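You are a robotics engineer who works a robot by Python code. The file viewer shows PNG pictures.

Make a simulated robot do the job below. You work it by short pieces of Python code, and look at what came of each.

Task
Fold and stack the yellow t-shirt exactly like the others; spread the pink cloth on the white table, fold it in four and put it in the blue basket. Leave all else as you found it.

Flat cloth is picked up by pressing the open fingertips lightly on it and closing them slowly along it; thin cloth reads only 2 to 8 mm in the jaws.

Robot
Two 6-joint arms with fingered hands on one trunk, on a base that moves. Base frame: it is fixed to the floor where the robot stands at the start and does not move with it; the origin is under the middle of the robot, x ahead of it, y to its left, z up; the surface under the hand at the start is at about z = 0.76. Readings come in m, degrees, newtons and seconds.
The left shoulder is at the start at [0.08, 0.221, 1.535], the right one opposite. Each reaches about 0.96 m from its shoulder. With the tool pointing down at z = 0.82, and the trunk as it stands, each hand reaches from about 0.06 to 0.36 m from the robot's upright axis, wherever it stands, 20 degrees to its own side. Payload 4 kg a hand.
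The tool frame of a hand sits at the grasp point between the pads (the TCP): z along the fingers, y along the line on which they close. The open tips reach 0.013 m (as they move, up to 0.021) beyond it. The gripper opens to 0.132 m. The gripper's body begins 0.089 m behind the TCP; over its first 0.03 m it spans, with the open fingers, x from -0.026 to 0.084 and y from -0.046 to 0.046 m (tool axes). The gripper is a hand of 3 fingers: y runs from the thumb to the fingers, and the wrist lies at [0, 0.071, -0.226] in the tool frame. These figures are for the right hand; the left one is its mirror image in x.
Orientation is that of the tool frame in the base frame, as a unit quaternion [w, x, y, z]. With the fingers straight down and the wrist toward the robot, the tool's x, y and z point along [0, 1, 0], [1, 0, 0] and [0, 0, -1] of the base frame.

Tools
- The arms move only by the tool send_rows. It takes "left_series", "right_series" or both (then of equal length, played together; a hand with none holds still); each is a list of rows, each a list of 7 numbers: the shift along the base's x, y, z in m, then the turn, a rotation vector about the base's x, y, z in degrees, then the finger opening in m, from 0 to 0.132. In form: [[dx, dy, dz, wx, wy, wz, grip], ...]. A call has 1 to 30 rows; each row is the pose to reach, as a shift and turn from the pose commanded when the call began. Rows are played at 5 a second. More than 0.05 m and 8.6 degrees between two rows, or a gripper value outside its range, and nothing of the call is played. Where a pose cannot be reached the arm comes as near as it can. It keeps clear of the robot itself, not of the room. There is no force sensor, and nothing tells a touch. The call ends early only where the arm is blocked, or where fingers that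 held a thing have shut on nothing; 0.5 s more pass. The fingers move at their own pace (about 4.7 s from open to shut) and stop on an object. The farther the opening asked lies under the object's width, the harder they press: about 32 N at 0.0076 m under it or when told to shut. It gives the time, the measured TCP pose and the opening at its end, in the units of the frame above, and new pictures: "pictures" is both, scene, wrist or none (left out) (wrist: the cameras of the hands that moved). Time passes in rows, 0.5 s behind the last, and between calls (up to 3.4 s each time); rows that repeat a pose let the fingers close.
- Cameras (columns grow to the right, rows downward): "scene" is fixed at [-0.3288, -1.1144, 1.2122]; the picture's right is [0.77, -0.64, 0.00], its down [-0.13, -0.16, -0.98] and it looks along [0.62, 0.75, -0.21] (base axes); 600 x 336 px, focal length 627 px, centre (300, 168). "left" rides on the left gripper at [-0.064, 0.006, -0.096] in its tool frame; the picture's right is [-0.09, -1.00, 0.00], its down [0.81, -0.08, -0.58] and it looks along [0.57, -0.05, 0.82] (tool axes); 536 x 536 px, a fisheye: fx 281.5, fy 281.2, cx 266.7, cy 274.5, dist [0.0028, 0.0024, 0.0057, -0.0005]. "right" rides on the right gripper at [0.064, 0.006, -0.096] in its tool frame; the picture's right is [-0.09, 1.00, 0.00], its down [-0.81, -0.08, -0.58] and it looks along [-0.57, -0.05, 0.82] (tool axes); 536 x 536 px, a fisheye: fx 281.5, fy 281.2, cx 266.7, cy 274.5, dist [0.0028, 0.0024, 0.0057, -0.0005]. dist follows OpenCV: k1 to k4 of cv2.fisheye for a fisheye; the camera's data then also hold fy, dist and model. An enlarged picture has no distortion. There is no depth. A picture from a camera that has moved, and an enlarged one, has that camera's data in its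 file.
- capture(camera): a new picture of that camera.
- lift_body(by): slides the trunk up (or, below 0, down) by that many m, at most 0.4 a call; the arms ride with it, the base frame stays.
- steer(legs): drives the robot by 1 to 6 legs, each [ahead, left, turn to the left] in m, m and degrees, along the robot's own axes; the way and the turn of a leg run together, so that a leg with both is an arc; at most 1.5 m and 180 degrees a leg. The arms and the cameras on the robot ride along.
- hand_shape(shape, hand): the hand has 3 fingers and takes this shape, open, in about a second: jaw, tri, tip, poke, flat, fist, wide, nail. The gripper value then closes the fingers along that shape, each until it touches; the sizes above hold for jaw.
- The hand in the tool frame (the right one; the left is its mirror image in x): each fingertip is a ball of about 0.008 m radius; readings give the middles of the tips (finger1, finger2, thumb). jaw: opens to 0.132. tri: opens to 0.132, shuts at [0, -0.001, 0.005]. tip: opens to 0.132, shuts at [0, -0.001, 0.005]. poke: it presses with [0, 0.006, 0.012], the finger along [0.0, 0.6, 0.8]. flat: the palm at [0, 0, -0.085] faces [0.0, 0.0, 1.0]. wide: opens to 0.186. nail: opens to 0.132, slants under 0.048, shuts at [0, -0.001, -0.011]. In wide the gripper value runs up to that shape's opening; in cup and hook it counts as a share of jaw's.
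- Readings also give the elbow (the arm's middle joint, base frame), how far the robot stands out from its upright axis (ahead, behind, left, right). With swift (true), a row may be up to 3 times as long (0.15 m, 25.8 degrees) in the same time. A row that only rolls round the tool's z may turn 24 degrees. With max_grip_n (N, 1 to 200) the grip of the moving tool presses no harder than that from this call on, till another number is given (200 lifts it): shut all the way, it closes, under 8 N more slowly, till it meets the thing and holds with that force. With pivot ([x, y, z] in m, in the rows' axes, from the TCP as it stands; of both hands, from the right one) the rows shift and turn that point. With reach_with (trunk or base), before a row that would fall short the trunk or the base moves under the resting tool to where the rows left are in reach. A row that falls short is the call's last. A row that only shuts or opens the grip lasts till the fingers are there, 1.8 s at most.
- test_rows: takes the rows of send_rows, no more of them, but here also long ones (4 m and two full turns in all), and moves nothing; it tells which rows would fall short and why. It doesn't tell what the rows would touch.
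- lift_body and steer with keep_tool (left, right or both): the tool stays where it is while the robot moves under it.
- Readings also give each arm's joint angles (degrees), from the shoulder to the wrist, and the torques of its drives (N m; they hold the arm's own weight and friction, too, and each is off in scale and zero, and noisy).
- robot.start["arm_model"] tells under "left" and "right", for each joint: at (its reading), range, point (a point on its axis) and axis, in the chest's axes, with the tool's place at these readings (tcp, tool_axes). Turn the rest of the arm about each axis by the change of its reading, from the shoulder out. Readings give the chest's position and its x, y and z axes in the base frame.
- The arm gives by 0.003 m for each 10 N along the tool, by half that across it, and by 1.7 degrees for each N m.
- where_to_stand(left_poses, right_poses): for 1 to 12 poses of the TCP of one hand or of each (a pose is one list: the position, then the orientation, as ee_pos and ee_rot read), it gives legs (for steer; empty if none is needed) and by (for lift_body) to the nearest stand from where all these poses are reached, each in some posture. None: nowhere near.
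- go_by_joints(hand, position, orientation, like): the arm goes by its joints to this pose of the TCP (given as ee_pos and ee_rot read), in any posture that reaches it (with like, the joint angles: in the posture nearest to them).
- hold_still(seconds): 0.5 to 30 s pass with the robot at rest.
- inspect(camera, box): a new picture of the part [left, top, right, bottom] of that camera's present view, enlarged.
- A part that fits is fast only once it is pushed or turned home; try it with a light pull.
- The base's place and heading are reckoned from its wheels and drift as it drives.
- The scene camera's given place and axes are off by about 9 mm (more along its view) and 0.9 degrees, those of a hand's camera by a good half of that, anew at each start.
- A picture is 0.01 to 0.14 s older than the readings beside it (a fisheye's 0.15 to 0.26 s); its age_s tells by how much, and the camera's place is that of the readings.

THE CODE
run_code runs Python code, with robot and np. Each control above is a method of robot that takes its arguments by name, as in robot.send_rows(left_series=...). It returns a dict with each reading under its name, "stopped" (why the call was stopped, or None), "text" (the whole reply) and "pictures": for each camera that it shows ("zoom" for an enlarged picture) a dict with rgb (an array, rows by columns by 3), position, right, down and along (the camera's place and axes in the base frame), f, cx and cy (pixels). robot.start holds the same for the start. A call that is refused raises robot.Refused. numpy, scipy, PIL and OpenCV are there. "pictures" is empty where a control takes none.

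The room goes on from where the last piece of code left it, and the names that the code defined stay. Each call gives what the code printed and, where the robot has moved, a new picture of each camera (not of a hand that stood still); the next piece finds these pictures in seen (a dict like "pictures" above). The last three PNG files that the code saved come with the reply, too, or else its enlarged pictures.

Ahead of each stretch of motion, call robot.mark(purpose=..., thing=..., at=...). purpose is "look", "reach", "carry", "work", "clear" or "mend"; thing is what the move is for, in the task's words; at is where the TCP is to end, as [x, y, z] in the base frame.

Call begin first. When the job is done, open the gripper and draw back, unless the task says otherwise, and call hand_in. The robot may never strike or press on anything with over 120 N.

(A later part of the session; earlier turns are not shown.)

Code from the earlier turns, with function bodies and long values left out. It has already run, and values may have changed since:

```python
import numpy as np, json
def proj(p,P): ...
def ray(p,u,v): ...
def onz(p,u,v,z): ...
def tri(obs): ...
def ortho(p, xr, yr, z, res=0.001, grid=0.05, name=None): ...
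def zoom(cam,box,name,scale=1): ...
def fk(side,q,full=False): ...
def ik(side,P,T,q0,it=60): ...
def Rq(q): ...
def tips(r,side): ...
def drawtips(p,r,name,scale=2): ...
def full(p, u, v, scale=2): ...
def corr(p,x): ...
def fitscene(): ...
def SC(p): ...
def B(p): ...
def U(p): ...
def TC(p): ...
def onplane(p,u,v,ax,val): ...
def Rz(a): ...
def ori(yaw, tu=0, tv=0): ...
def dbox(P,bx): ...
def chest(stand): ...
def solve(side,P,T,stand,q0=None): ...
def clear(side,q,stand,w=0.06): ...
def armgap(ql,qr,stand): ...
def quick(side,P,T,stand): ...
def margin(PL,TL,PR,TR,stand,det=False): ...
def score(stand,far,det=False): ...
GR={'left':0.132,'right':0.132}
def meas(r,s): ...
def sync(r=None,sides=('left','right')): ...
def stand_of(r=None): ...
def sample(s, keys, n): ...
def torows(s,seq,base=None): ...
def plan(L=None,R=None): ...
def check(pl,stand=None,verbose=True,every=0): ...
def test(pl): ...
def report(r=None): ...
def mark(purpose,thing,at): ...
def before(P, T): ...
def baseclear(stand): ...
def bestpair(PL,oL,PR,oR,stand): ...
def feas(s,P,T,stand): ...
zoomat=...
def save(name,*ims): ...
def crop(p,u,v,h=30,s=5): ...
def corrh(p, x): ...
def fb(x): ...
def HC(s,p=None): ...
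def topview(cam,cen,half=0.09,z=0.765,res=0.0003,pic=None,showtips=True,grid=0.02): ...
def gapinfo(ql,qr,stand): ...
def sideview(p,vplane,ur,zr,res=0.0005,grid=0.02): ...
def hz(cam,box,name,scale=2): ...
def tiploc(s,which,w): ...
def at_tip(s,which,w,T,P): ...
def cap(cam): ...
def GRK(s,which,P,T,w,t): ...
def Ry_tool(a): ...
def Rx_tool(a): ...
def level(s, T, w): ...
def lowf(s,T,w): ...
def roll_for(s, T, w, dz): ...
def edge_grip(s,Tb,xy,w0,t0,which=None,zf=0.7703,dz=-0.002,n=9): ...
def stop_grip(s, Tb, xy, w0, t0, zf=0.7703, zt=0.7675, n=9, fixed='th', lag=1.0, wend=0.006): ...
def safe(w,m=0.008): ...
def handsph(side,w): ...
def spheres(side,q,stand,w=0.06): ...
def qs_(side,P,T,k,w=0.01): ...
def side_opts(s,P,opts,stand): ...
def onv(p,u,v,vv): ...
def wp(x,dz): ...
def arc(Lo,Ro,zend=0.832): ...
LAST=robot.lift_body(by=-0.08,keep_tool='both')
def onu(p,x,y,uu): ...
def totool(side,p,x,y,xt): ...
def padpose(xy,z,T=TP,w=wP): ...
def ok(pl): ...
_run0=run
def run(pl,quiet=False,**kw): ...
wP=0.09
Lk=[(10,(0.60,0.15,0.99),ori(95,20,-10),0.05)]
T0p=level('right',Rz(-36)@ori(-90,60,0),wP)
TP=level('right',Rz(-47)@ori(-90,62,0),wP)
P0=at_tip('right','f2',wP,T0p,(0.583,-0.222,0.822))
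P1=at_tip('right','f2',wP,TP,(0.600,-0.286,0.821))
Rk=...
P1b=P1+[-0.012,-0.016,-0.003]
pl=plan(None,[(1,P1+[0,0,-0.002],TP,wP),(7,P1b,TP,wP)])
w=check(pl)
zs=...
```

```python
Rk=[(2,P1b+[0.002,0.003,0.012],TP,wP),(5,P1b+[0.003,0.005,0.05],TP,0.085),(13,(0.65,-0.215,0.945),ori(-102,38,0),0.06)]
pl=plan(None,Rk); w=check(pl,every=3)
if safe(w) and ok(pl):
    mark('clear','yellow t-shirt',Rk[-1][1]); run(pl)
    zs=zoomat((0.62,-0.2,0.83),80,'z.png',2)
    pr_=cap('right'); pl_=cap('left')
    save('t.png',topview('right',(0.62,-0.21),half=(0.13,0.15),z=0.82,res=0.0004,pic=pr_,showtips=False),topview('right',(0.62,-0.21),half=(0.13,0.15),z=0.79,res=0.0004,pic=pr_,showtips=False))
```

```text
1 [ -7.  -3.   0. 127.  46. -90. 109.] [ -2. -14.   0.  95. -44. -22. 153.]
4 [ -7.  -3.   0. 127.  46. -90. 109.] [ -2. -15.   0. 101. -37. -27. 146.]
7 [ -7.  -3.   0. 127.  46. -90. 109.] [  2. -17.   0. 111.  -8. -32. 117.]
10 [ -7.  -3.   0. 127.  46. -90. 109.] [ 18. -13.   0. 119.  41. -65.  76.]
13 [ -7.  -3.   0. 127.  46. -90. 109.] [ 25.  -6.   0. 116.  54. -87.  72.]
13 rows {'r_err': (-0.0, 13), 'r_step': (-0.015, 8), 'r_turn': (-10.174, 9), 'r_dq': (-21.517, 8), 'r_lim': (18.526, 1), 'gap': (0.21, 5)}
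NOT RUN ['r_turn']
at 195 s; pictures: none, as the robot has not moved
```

```python
Rk=[(2,P1b+[0.002,0.003,0.012],TP,wP),(5,P1b+[0.003,0.005,0.05],TP,0.085),(15,(0.65,-0.215,0.945),ori(-102,38,0),0.06)]
pl=plan(None,Rk); w=check(pl)
if safe(w) and ok(pl):
    mark('clear','yellow t-shirt',Rk[-1][1]); run(pl)
    zs=zoomat((0.62,-0.2,0.83),80,'z.png',2)
    pr_=cap('right'); pl_=cap('left')
    save('t.png',topview('right',(0.62,-0.21),half=(0.13,0.15),z=0.82,res=0.0004,pic=pr_,showtips=False),topview('right',(0.62,-0.21),half=(0.13,0.15),z=0.79,res=0.0004,pic=pr_,showtips=False))
```

```text
15 rows {'r_err': (-0.0, 15), 'r_step': (-0.014, 4), 'r_turn': (-8.202, 10), 'r_dq': (-17.288, 8), 'r_lim': (18.526, 1), 'gap': (0.21, 5)}
left pos [0.6, 0.1494, 0.9905] off [-0.  -0.6  0.5] mm 0.3 deg grip 0.0492 tipz [0.983, 0.9751, 0.9939] q [-7.6, -3.1, 0.0, 126.8, 45.5, -89.7, 109.5] tau [0.13, 7.89, -0.72, 6.85, 0.22, 0.58, -0.05]
right pos [0.6502, -0.2149, 0.9447] off [ 0.2  0.1 -0.3] mm 0.3 deg grip 0.0601 tipz [0.9429, 0.9293, 0.9468] q [25.4, -5.6, 0.0, 116.6, 54.9, -87.4, 71.6] tau [-0.83, 6.91, 0.48, 7.11, 0.54, 0.43, 0.07]
t 199.3 stopped None stand [ 0.118  0.078 -0.3    1.404]
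at 199 s; pictures: scene, right, z.png, t.png
```

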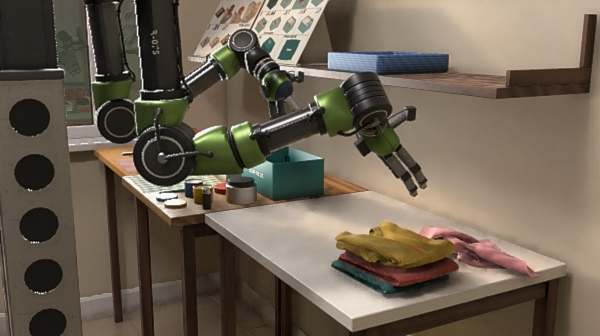

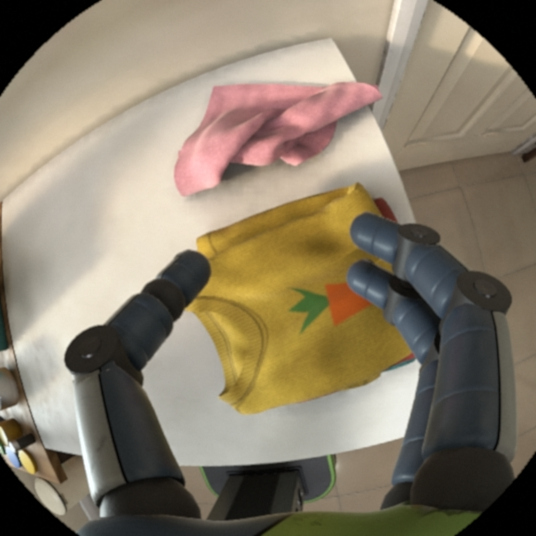

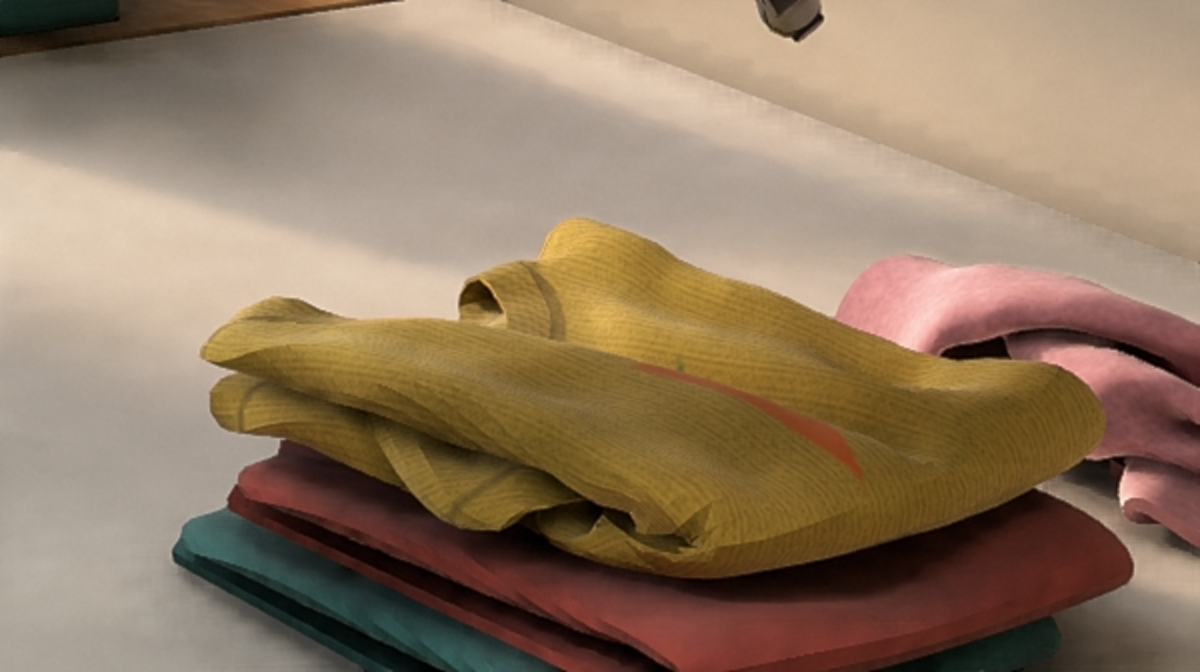

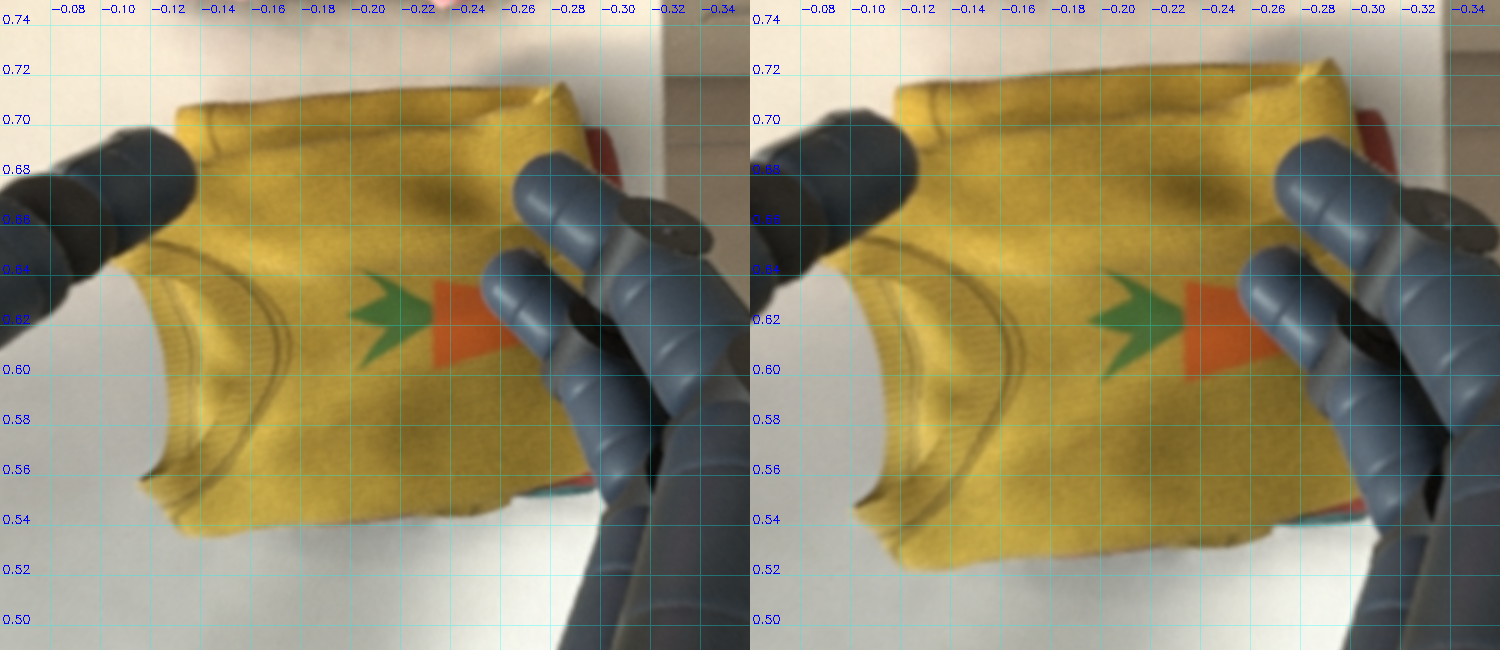

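```python
save('t.png',topview('right',(0.85,-0.22),half=(0.12,0.16),z=0.763,res=0.0003,pic=pr_,showtips=False))
b=hz('right',[165,50,385,210],'b.png',scale=2)
zp=zoomat((0.87,-0.2,0.775),55,'z.png',2)
```

```text
at 199 s; pictures: t.png, b.png, z.png
```

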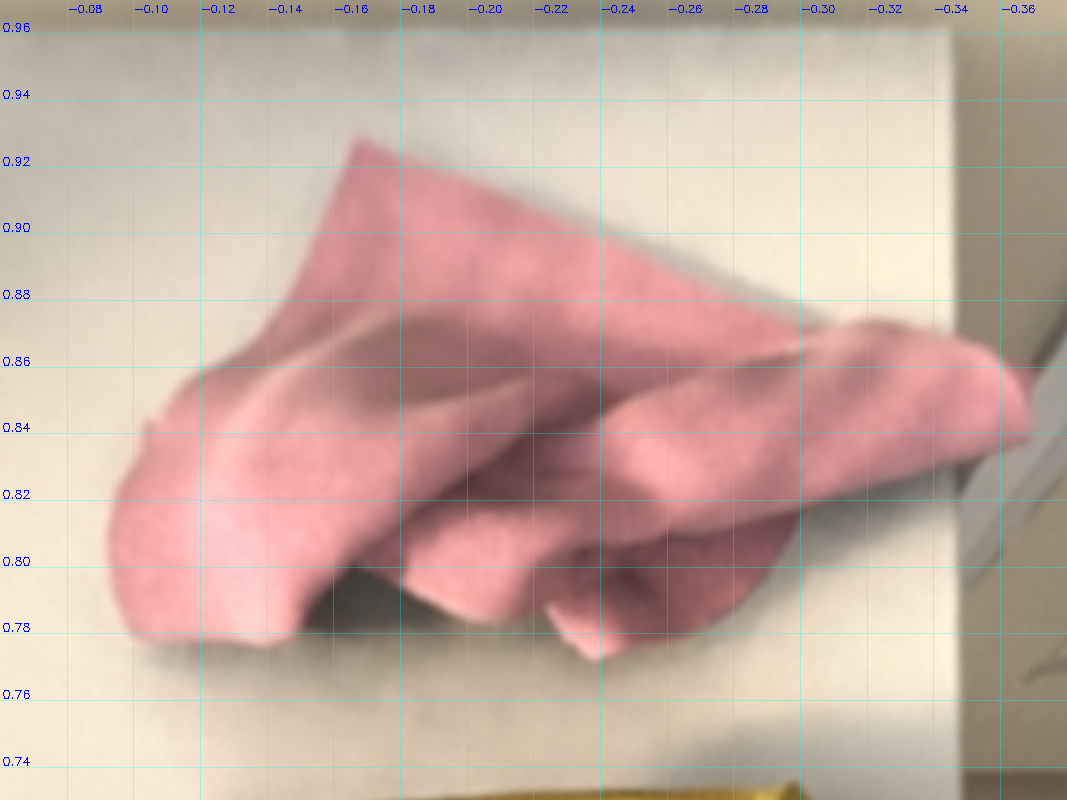

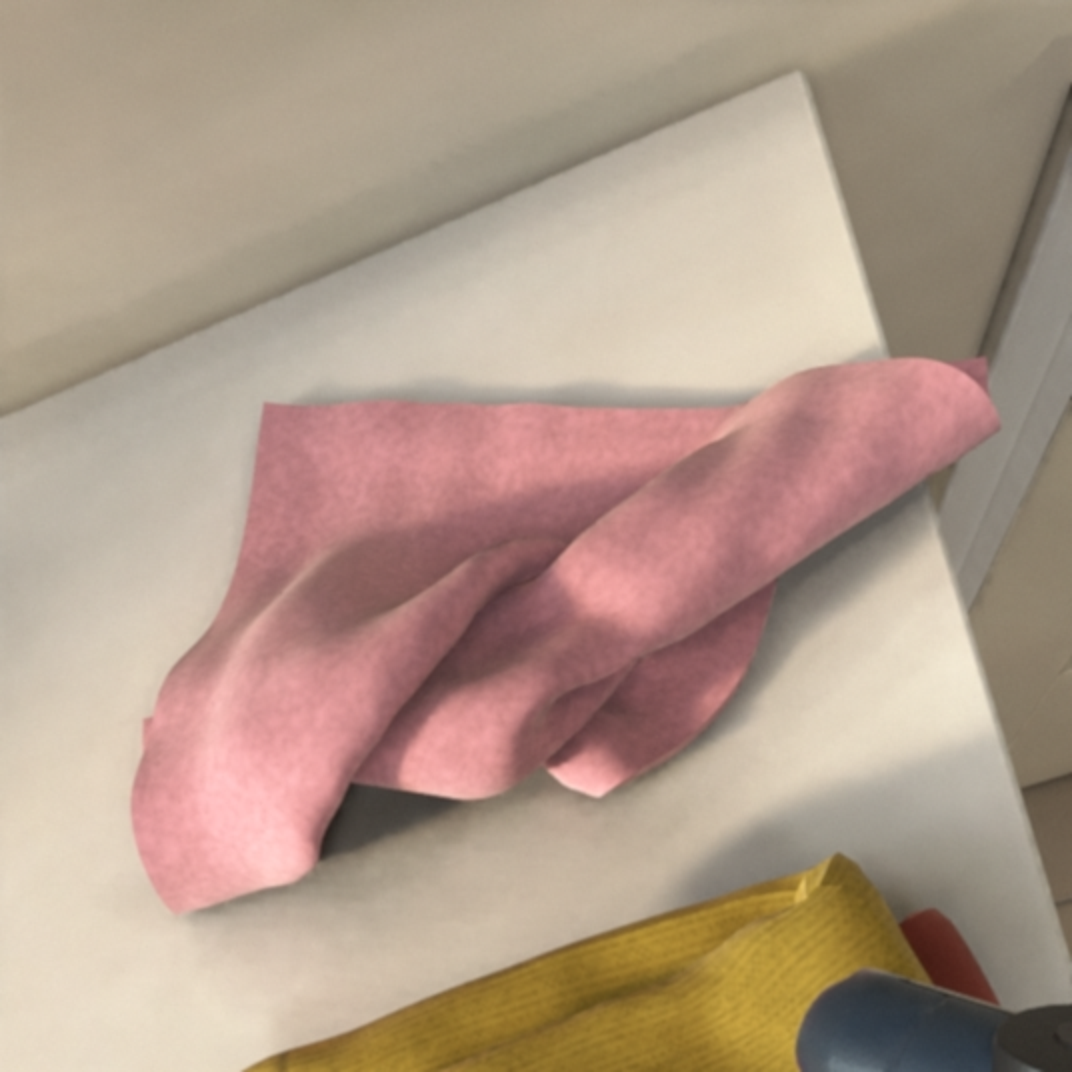

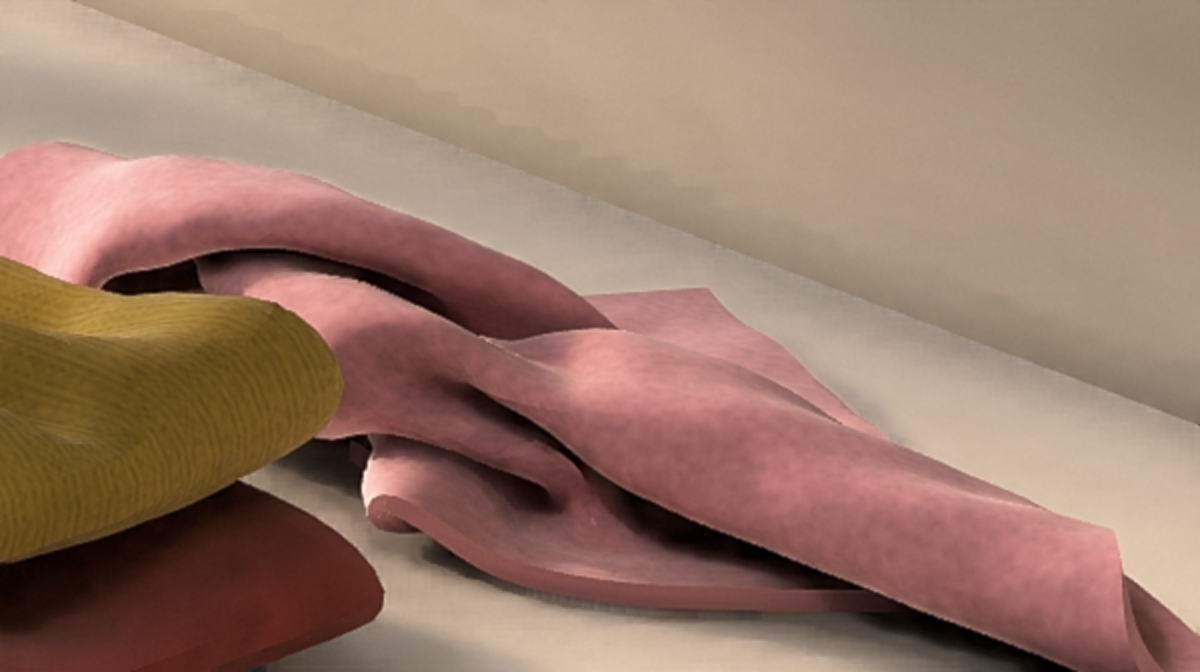

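```python
pr2=HC('right',pr_)
print('B',tri([(b,264/2,404/2),(zp,707/2,289/2)]), 'C',onz(b,986/2,359/2,0.762).round(3))
Bc=np.array([0.929,-0.168]); eA=np.array([-0.925,0.38]); eC=np.array([-0.38,-0.925])
th_xy=Bc+eA*0.015-eC*0.010
for zt in (1.32,1.28,1.24):
  st=list(stand_of()); st[3]=zt; st=tuple(st)
  for tu in (25,32,40):
    Tb=Rz(-20)@ori(-90,tu,0); T=roll_for('right',Tb,0.04,-0.003); P=at_tip('right','th',0.04,T,(*th_xy,0.7675))
    q,e=solve('right',P,T,st,np.array(LAST['right_joint angles'],float)); print(zt,tu,P.round(3),round(e,4),q.round(0),clear('right',q,st,0.04))
```

```text
B (array([ 0.929, -0.168,  0.765]), [0.001392018208652338, 0.0013920182086527206]) C [ 0.859 -0.371  0.762]
1.32 25 [ 0.906 -0.178  0.776] 0.0001 [  2.  40.   0.  45.  27. -55.  91.] {'shelf': 0.065, 'box': 0.461, 'jar': 0.521, 'wall': 0.031}
1.32 32 [ 0.905 -0.177  0.776] 0.0 [  1.  35.   0.  52.  22. -50.  92.] {'shelf': 0.084, 'box': 0.453, 'jar': 0.507, 'wall': 0.044}
1.32 40 [ 0.903 -0.176  0.776] 0.0 [ -1.  30.   0.  56.  16. -43.  95.] {'shelf': 0.106, 'box': 0.443, 'jar': 0.488, 'wall': 0.05}
1.28 25 [ 0.906 -0.178  0.776] 0.0 [  2.  38.   0.  54.  25. -62.  95.] {'shelf': 0.076, 'box': 0.461, 'jar': 0.507, 'wall': 0.031}
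1.28 32 [ 0.905 -0.177  0.776] 0.0001 [  1.  34.   0.  60.  20. -57.  95.] {'shelf': 0.092, 'box': 0.453, 'jar': 0.496, 'wall': 0.044}
1.28 40 [ 0.903 -0.176  0.776] 0.0001 [ -1.  29.   0.  64.  14. -50.  97.] {'shelf': 0.111, 'box': 0.443, 'jar': 0.481, 'wall': 0.05}
1.24 25 [ 0.906 -0.178  0.776] 0.0002 [  2.  38.   0.  61.  23. -69.  98.] {'shelf': 0.081, 'box': 0.461, 'jar': 0.496, 'wall': 0.031}
1.24 32 [ 0.905 -0.177  0.776] 0.0 [  1.  34.   0.  67.  19. -63.  98.] {'shelf': 0.093, 'box': 0.453, 'jar': 0.487, 'wall': 0.044}
1.24 40 [ 0.903 -0.176  0.776] 0.0 [ -1.  29.   0.  71.  13. -56.  99.] {'shelf': 0.112, 'box': 0.443, 'jar': 0.476, 'wall': 0.05}
at 199 s; pictures: none, as the robot has not moved
```

```python
Tb=Rz(-21)@ori(-90,33,0); w0=0.034
gk=stop_grip('right',Tb,th_xy,w0,16,zf=0.7705,zt=0.7675,n=9,fixed='th')
Pg=gk[1][1]
Rk=[(6,(0.78,-0.19,0.895),Rz(-17)@ori(-90,36,0),0.045),(11,Pg+[-0.008,0,0.032],gk[1][2],w0)]+gk
pl=plan(None,Rk); w=check(pl,every=4); print(ok(pl))
```

```text
right open [[0.9047, -0.2009, 0.7836], [0.8859, -0.1936, 0.7705], [0.9189, -0.153, 0.7675]] shut [[0.9154, -0.1731, 0.7836], [0.8966, -0.1659, 0.7705], [0.9189, -0.153, 0.7675]]
1 [ -7.  -3.   0. 127.  46. -90. 109.] [ 24.  -5.   0. 116.  54. -86.  72.]
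5 [ -7.  -3.   0. 127.  46. -90. 109.] [ 12.   6.   0.  98.  42. -71.  78.]
9 [ -7.  -3.   0. 127.  46. -90. 109.] [  2.  25.   0.  64.  25. -51.  90.]
13 [ -7.  -3.   0. 127.  46. -90. 109.] [ -1.  44.   0.  22.  28. -30.  84.]
17 [ -7.  -3.   0. 127.  46. -90. 109.] [ -1.  50.   0.   7.  37. -22.  74.]
21 [ -7.  -3.   0. 127.  46. -90. 109.] [ -4.  52.   0.   3.  15. -19.  96.]
25 [ -7.  -3.   0. 127.  46. -90. 109.] [ -8.  53.   0.   3. -13. -24. 125.]
27 [ -7.  -3.   0. 127.  46. -90. 109.] [ -8.  53.   0.   3. -13. -24. 125.]
27 rows {'r_err': (-0.041, 25), 'r_step': (-0.035, 8), 'r_turn': (-4.437, 9), 'r_dq': (-13.214, 10), 'r_lim': (1.253, 27), 'r_shelf': (0.02, 24), 'r_wall': (0.044, 13), 'gap': (0.142, 25)}
TEST right hand would fall short: row 16, 17, 18, 19, 20, 21, 22, 23, 24, 25, 26, 27 (row 16: the arm is stretched; short by 0.004 m and 0.0 degrees; the last pose is in reach with the trunk moved by -0.2 m; with reach_with the robot looks for a place from which the rows are in reach)
right 
False
at 199 s; pictures: scene
```

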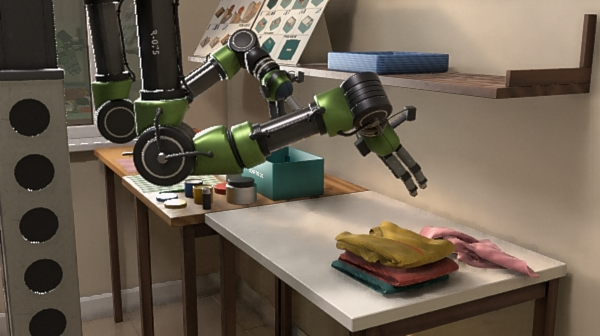

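```python
st=list(stand_of()); st[3]=1.30
Tb=Rz(-21)@ori(-90,33,0); w0=0.034
gk=stop_grip('right',Tb,th_xy,w0,16,zf=0.7705,zt=0.7675,n=9,fixed='th')
Rk=[(6,(0.78,-0.19,0.895),Rz(-17)@ori(-90,36,0),0.045),(12,gk[1][1]+[-0.004,0,0.022],gk[1][2],w0)]
w=check(plan(None,Rk+gk[1:]),stand=tuple(st),every=5)
if safe(w):
    mark('reach','pink cloth',gk[1][1])
    LAST=robot.lift_body(by=-0.104,keep_tool='right'); sync()
    pl=plan(None,Rk); w=check(pl,verbose=False)
    if safe(w) and ok(pl):
        run(pl); pr_=cap('right')
        im=topview('right',(0.90,-0.18),half=(0.06,0.08),z=0.764,res=0.0002,pic=pr_)
        save('t.png',im)
```

```text
right open [[0.9047, -0.2009, 0.7836], [0.8859, -0.1936, 0.7705], [0.9189, -0.153, 0.7675]] shut [[0.9154, -0.1731, 0.7836], [0.8966, -0.1659, 0.7705], [0.9189, -0.153, 0.7675]]
1 [  -7.    8.    0.  135.   47. -103.  124.] [ 24.   2.   0. 127.  54. -97.  87.]
6 [  -7.    8.    0.  135.   47. -103.  124.] [  9.  13.   0. 105.  36. -81.  90.]
11 [  -7.    8.    0.  135.   47. -103.  124.] [ -0.  31.   0.  66.  17. -59.  99.]
16 [  -7.    8.    0.  135.   47. -103.  124.] [ -1.  34.   0.  56.  17. -52.  98.]
21 [  -7.    8.    0.  135.   47. -103.  124.] [ -4.  37.   0.  51.   7. -51. 106.]
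26 [  -7.    8.    0.  135.   47. -103.  124.] [ -8.  46.   0.  33. -11. -47. 122.]
27 [  -7.    8.    0.  135.   47. -103.  124.] [ -8.  46.   0.  33. -11. -47. 122.]
27 rows {'r_err': (-0.0, 27), 'r_step': (-0.032, 9), 'r_turn': (-4.216, 24), 'r_dq': (-15.587, 1), 'r_lim': (18.362, 1), 'r_shelf': (0.03, 8), 'r_wall': (0.022, 25), 'gap': (0.124, 25)}
left pos [0.6002, 0.1497, 0.8864] off [-0.1  0.3 -0.2] mm 0.0 deg grip 0.0492 tipz [0.8789, 0.871, 0.8898] q [-7.7, -3.2, 0.0, 126.9, 45.5, -89.6, 109.5] tau [0.15, 7.45, -0.9, 6.87, 0.25, 0.58, -0.05]
right pos [0.9005, -0.1737, 0.7975] off [-0.6 -0.  -0.5] mm 0.4 deg grip 0.0343 tipz [0.8056, 0.7918, 0.788] q [-0.2, 32.4, 0.0, 62.9, 16.0, -57.2, 98.9] tau [-1.03, 17.9, 0.63, 7.59, 0.0, 0.78, 0.03]
t 204.3 stopped None stand [ 0.118  0.078 -0.3    1.301]
at 204 s; pictures: scene, right, left, t.png
```

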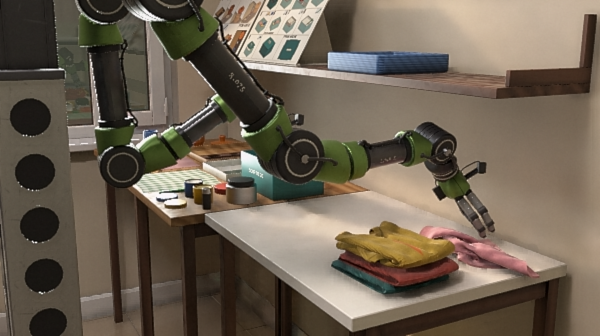

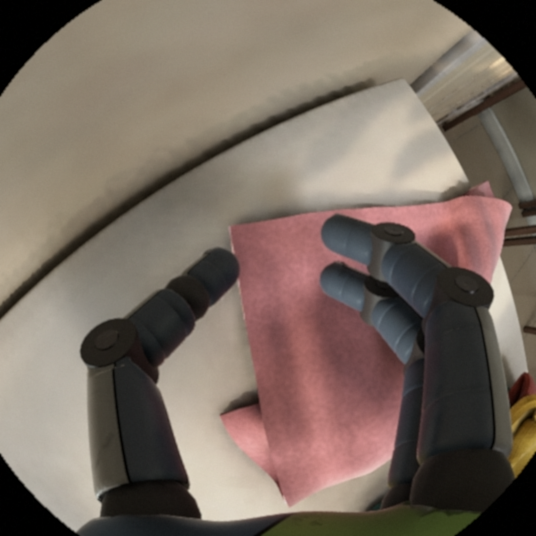

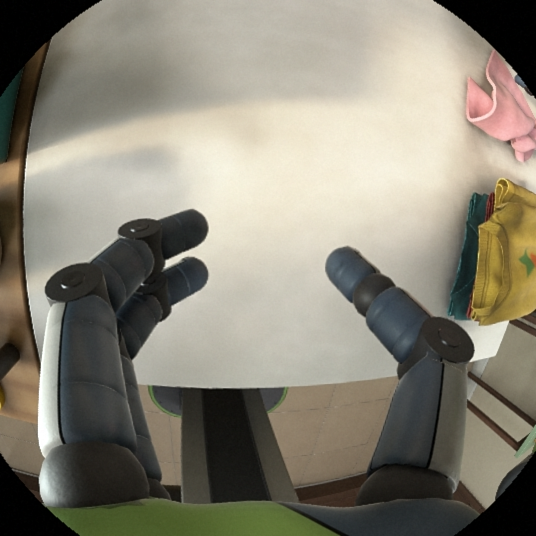

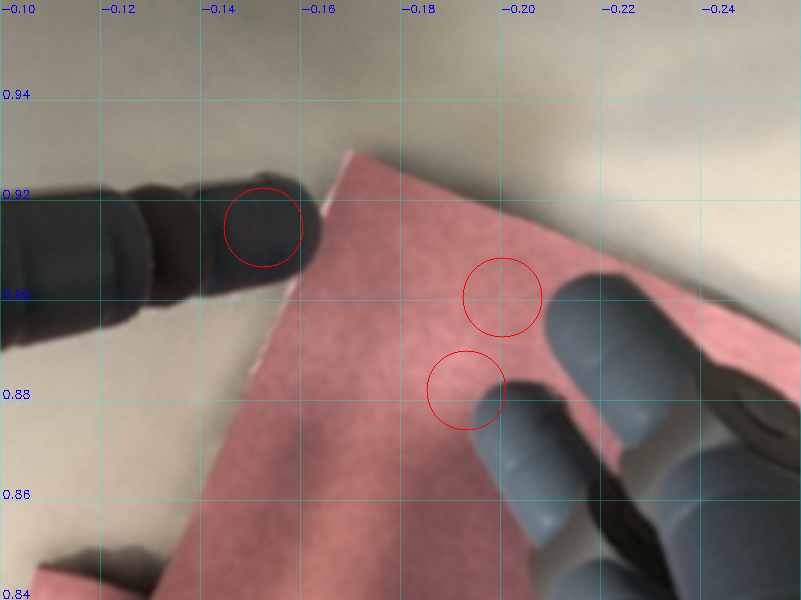

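```python
gk=stop_grip('right',Tb,th_xy+[-0.002,0.0],w0,4,zf=0.7705,zt=0.7675,n=9,fixed='th',wend=0.009)
Pe,Te=gk[-1][1],gk[-1][2]
Rk=gk[1:]+[(16,Pe,Te,0),(20,Pe+[-0.006,0.006,0.03],Te,0)]
pl=plan(None,Rk); w=check(pl)
if safe(w) and ok(pl):
    mark('reach','pink cloth',Pe); run(pl)
    zp=zoomat((0.89,-0.18,0.79),55,'z.png',2)
```

```text
right open [[0.9027, -0.2009, 0.7836], [0.8839, -0.1936, 0.7705], [0.9169, -0.153, 0.7675]] shut [[0.9122, -0.1763, 0.7836], [0.8934, -0.1691, 0.7705], [0.9169, -0.153, 0.7675]]
20 rows {'r_err': (-0.0, 20), 'r_step': (-0.011, 18), 'r_turn': (-3.15, 11), 'r_dq': (-4.782, 11), 'r_lim': (39.784, 12), 'r_shelf': (0.061, 20), 'r_wall': (0.029, 12), 'gap': (0.145, 20)}
STOPPED time_s: 209.8
left_ee_pos: [0.6179, 0.0283, 0.8863]
left_ee_rot: [0.16, 0.057, 0.979, -0.111]
left_grip_width: 0.0492
left_shape: jaw
left_fingertips: [[-0.0114, 0.0337, 0.0049], [0.0121, 0.033, 0.0053], [-0.0002, -0.0343, 0.0037]]
left_joint angles: [-7.7, -3.2, 0.0, 126.9, 45.5, -89.6, 109.5]
left_joint torques: [0.2, 7.92, -1.0, 6.95, 0.19, 0.64, -0.02]
left_elbow: [0.269, 0.251, 0.924]
right_ee_pos: [0.8537, -0.3292, 0.8051]
right_ee_rot: [0.3, 0.875, -0.325, 0.197]
right_grip_width: 0.0
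right_shape: jaw
right_fingertips: [[0.0117, 0.0011, 0.0018], [-0.012, 0.0025, 0.0022], [0.0, 0.0031, -0.0023]]
right_joint angles: [-7.0, 38.4, 0.0, 53.3, -4.5, -57.2, 115.6]
right_joint torques: [-1.11, 19.83, 0.59, 7.69, -0.41, 0.55, 0.09]
right_elbow: [0.427, -0.197, 1.03]
right joints allow a turn about the tool's z of: [40.0, -50.0]
trunk travel left (down, up): [-0.553, 0.287]
robot x, y, heading: [0.1313, 0.0527, -11.7]
stands out: [0.82, 0.29, 0.3, 0.3]
chest position: [0.1339, 0.0551, 1.3005]
chest axes: [[0.9799, -0.1993, -0.0027], [0.1993, 0.9799, 0.0], [0.0027, -0.0005, 1.0]]
stopped in row 20 (right hand): the held thing left the tool; the commanded pose is now the measured one
left pos [0.6001, 0.1499, 0.8863] off [-0.1  0.5 -0.3] mm 0.1 deg grip 0.0492 tipz [0.8788, 0.8709, 0.8898] q [-7.7, -3.2, 0.0, 126.9, 45.5, -89.6, 109.5] tau [0.2, 7.92, -1.0, 6.95, 0.19, 0.64, -0.02]
right pos [0.9019, -0.154, 0.8051] off [-0.4  0.5 -0.7] mm 0.3 deg grip 0.0 tipz [0.8105, 0.798, 0.808] q [-7.0, 38.4, 0.0, 53.3, -4.5, -57.2, 115.6] tau [-1.11, 19.83, 0.59, 7.69, -0.41, 0.55, 0.09]
t 209.8 stopped stopped in row 20 (right hand): the held thing left the tool; the commanded pose is now the measured one stand [ 0.118  0.078 -0.3    1.3  ]
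at 210 s; pictures: scene, right, z.png
```

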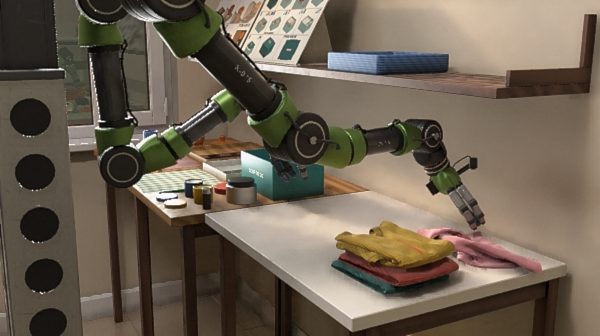

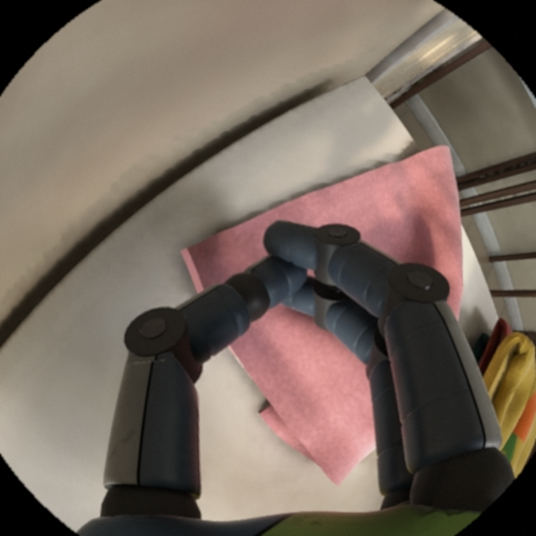

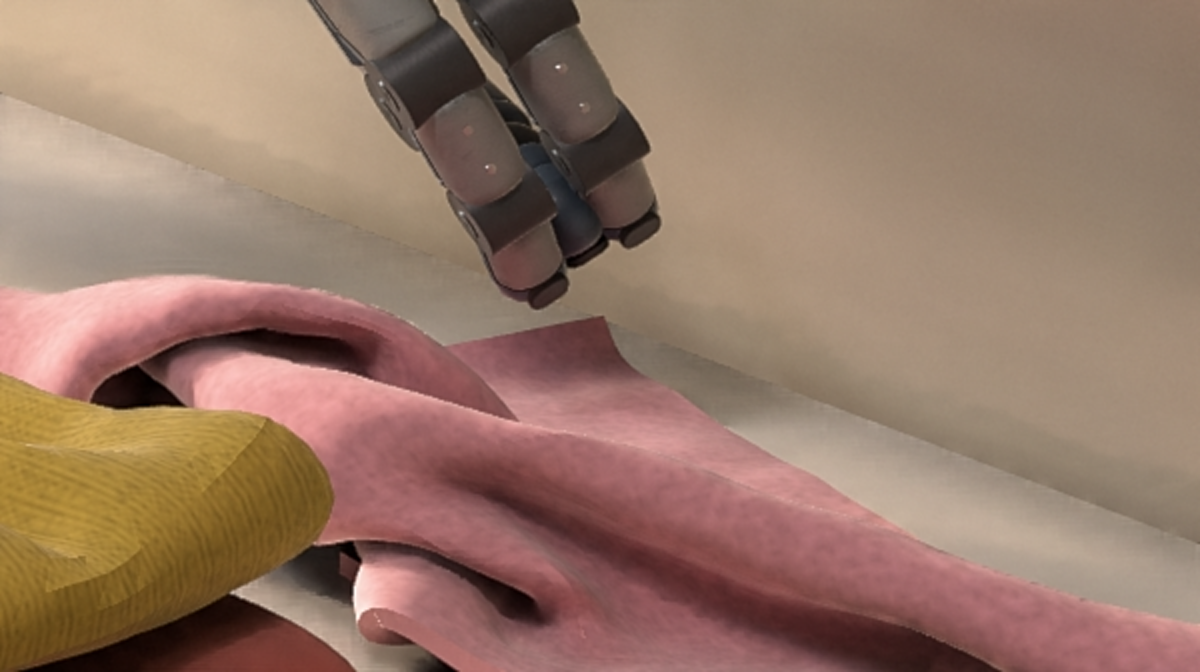

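```python
sync(); GR['right']=0.0
pr_=cap('right'); pl_=cap('left')
b=hz('right',[150,170,350,370],'b.png',scale=2)
a=hz('left',[440,40,536,170],'a.png',scale=2)
save('t.png',topview('right',(0.88,-0.18),half=(0.08,0.1),z=0.764,res=0.0002,pic=pr_))
```

```text
at 210 s; pictures: b.png, a.png, t.png
```

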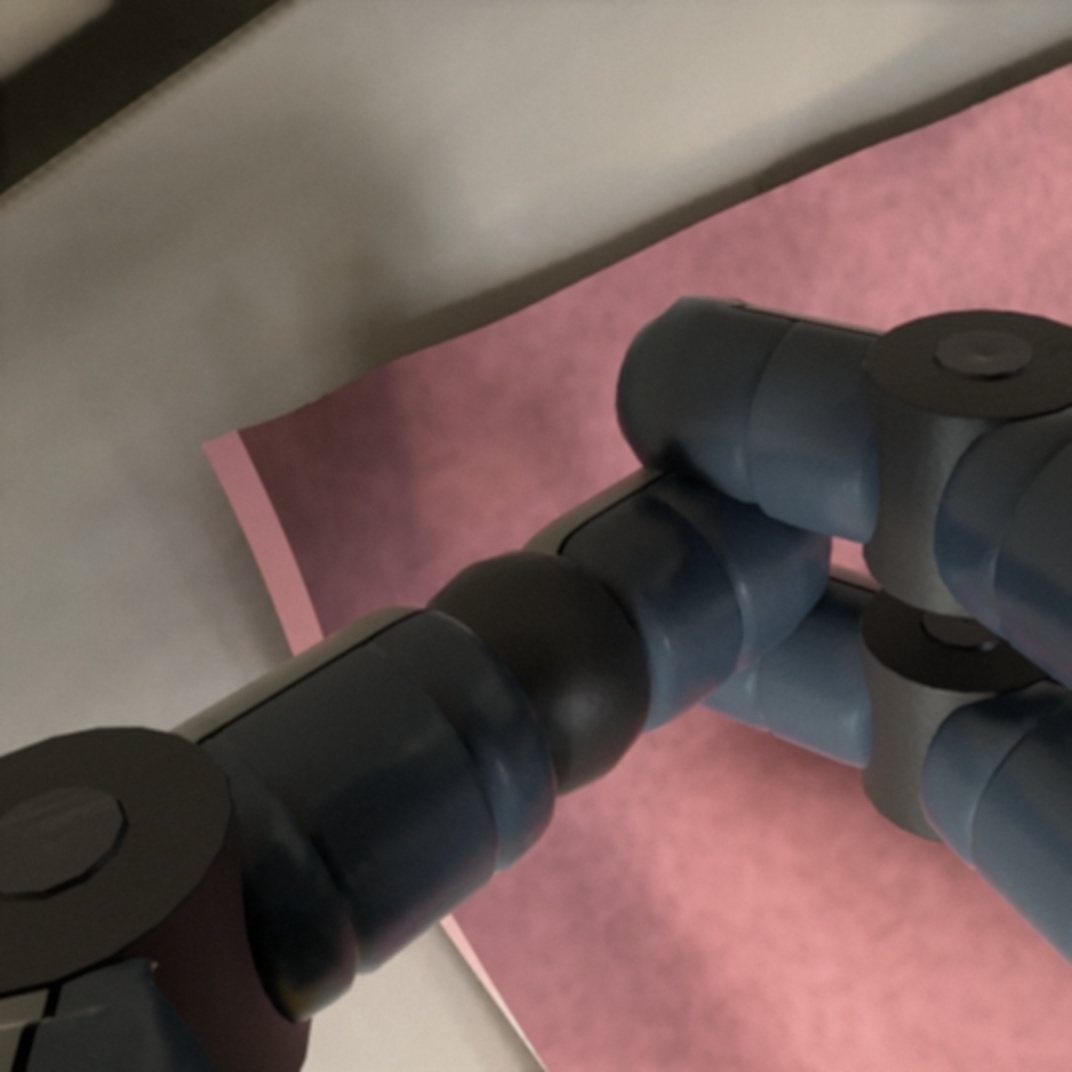

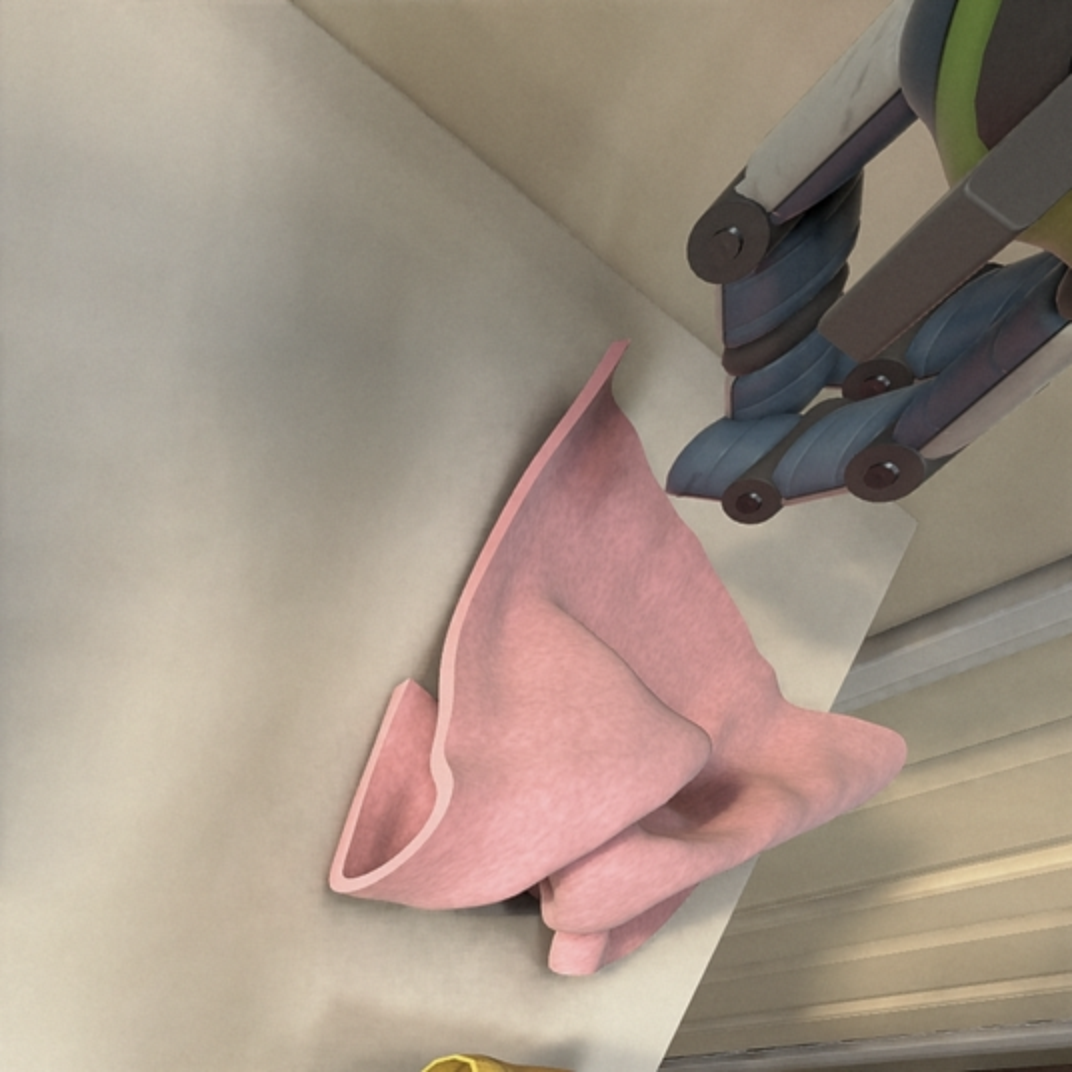

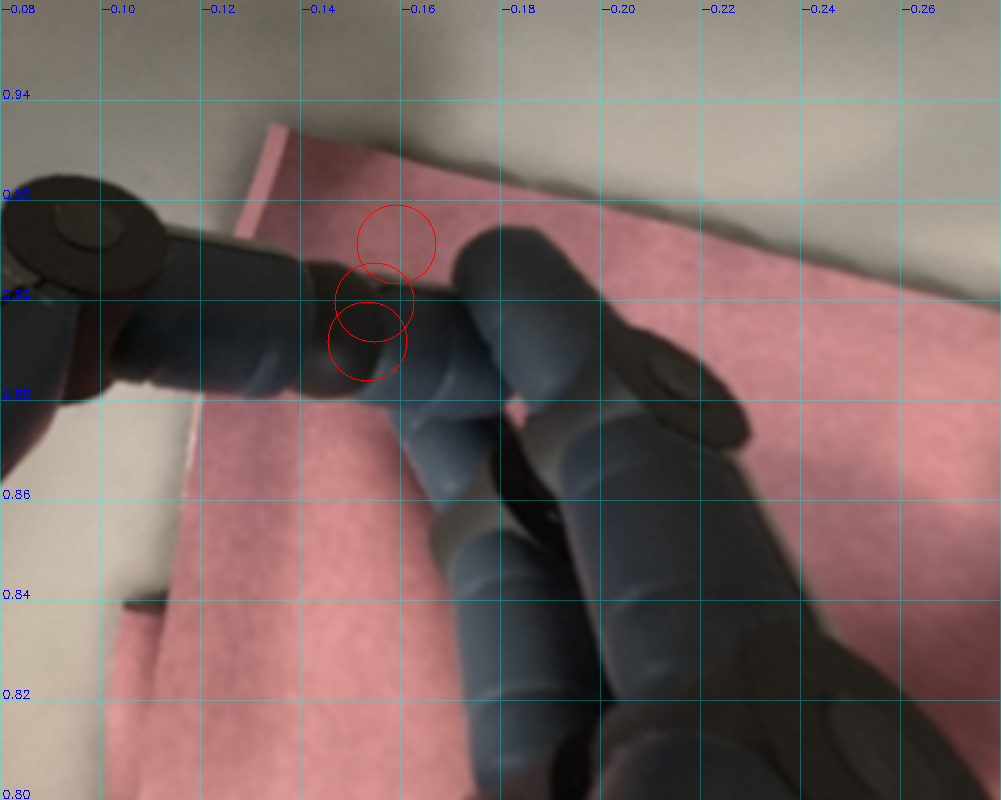

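```python
print('B top',tri([(b,238/2,431/2),(a,627/2,342/2),(zp,603/2,318/2)]))
print('B under',onz(b,205/2,443/2,0.773).round(3))
pr2=HC('right',pr_)
for z in (0.772,0.78): print(z,'edge',onz(b,290/2,650/2,z).round(3),onz(b,445/2,918/2,z).round(3),onz(b,545/2,1070/2,z).round(3),'| L',onz(a,530/2,470/2,z).round(3),onz(a,465/2,600/2,z).round(3))
print('BC',onz(b,400/2,360/2,0.765).round(3),onz(b,1070/2,65/2,0.765).round(3))
```

```text
B top (array([ 0.934, -0.136,  0.774]), [0.000264808130266404, 0.00031642420656132804, 0.0005146199772514847])
B under [ 0.935 -0.133  0.773]
0.772 edge [ 0.914 -0.126  0.772] [ 0.884 -0.12   0.772] [ 0.864 -0.117  0.772] | L [ 0.897 -0.118  0.772] [ 0.86  -0.11   0.772]
0.78 edge [ 0.915 -0.126  0.78 ] [ 0.886 -0.12   0.78 ] [ 0.868 -0.117  0.78 ] | L [ 0.888 -0.107  0.78 ] [ 0.851 -0.099  0.78 ]
BC [ 0.929 -0.156  0.765] [ 0.904 -0.251  0.765]
at 210 s; pictures: none, as the robot has not moved
```

```python
Tb=Rz(-14)@ori(-90,28,0); w0=0.046
thp=np.array([0.9105,-0.1165])
gk=stop_grip('right',Tb,thp,w0,13,zf=0.7705,zt=0.7675,n=11,fixed='th',wend=0.009)
Pe,Te=gk[-1][1],gk[-1][2]
P0,T0_=gk[1][1],gk[1][2]
Rk=[(8,P0+[0.001,0.006,0.034],T0_,w0),(11,P0+[0.001,0.004,0.008],T0_,w0)]+gk[1:]+[(gk[-1][0]+1,Pe,Te,0),(30,Pe+[-0.004,0.004,0.022],Te,0)]
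pl=plan(None,Rk); w=check(pl,every=6)
if safe(w) and ok(pl):
    mark('mend','pink cloth',Pe); run(pl)
    zp=zoomat((0.89,-0.15,0.79),55,'z.png',2)
    a=hz('left',[440,40,536,170],'a.png',scale=2)
```

```text
right open [[0.9013, -0.1783, 0.7818], [0.8807, -0.1732, 0.7705], [0.9105, -0.1165, 0.7675]] shut [[0.9105, -0.1413, 0.7818], [0.8899, -0.1362, 0.7705], [0.9105, -0.1165, 0.7675]]
1 [ -7.  -3.   0. 126.  46. -90. 109.] [ -7.  39.   0.  52.  -3. -57. 115.]
7 [ -7.  -3.   0. 126.  46. -90. 109.] [ -1.  35.   0.  62.  24. -65.  93.]
13 [ -7.  -3.   0. 126.  46. -90. 109.] [  0.  35.   0.  56.  27. -60.  89.]
19 [ -7.  -3.   0. 126.  46. -90. 109.] [ -3.  36.   0.  53.  20. -58.  94.]
25 [ -7.  -3.   0. 126.  46. -90. 109.] [ -7.  40.   0.  46.   7. -55. 105.]
30 [ -7.  -3.   0. 126.  46. -90. 109.] [ -7.  39.   0.  53.   6. -60. 106.]
30 rows {'r_err': (-0.0, 30), 'r_step': (-0.011, 10), 'r_turn': (-4.238, 4), 'r_dq': (-5.579, 4), 'r_lim': (44.138, 27), 'r_shelf': (0.052, 8), 'r_wall': (0.031, 23), 'gap': (0.146, 29)}
left pos [0.6001, 0.1499, 0.8863] off [0. 0. 0.] mm 0.0 deg grip 0.0492 tipz [0.8788, 0.8709, 0.8898] q [-7.7, -3.2, 0.0, 126.9, 45.5, -89.6, 109.5] tau [0.12, 7.8, -0.86, 6.8, 0.24, 0.61, -0.04]
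right pos [0.8994, -0.1218, 0.7977] off [-0.3 -0.   0.1] mm 0.3 deg grip 0.0069 tipz [0.803, 0.7921, 0.7961] q [-7.1, 37.9, 0.0, 54.8, 5.9, -61.1, 105.6] tau [-0.92, 19.32, 0.6, 7.65, -0.25, 0.57, 0.1]
t 217.4 stopped None stand [ 0.118  0.078 -0.3    1.3  ]
at 217 s; pictures: scene, right, z.png, a.png
```

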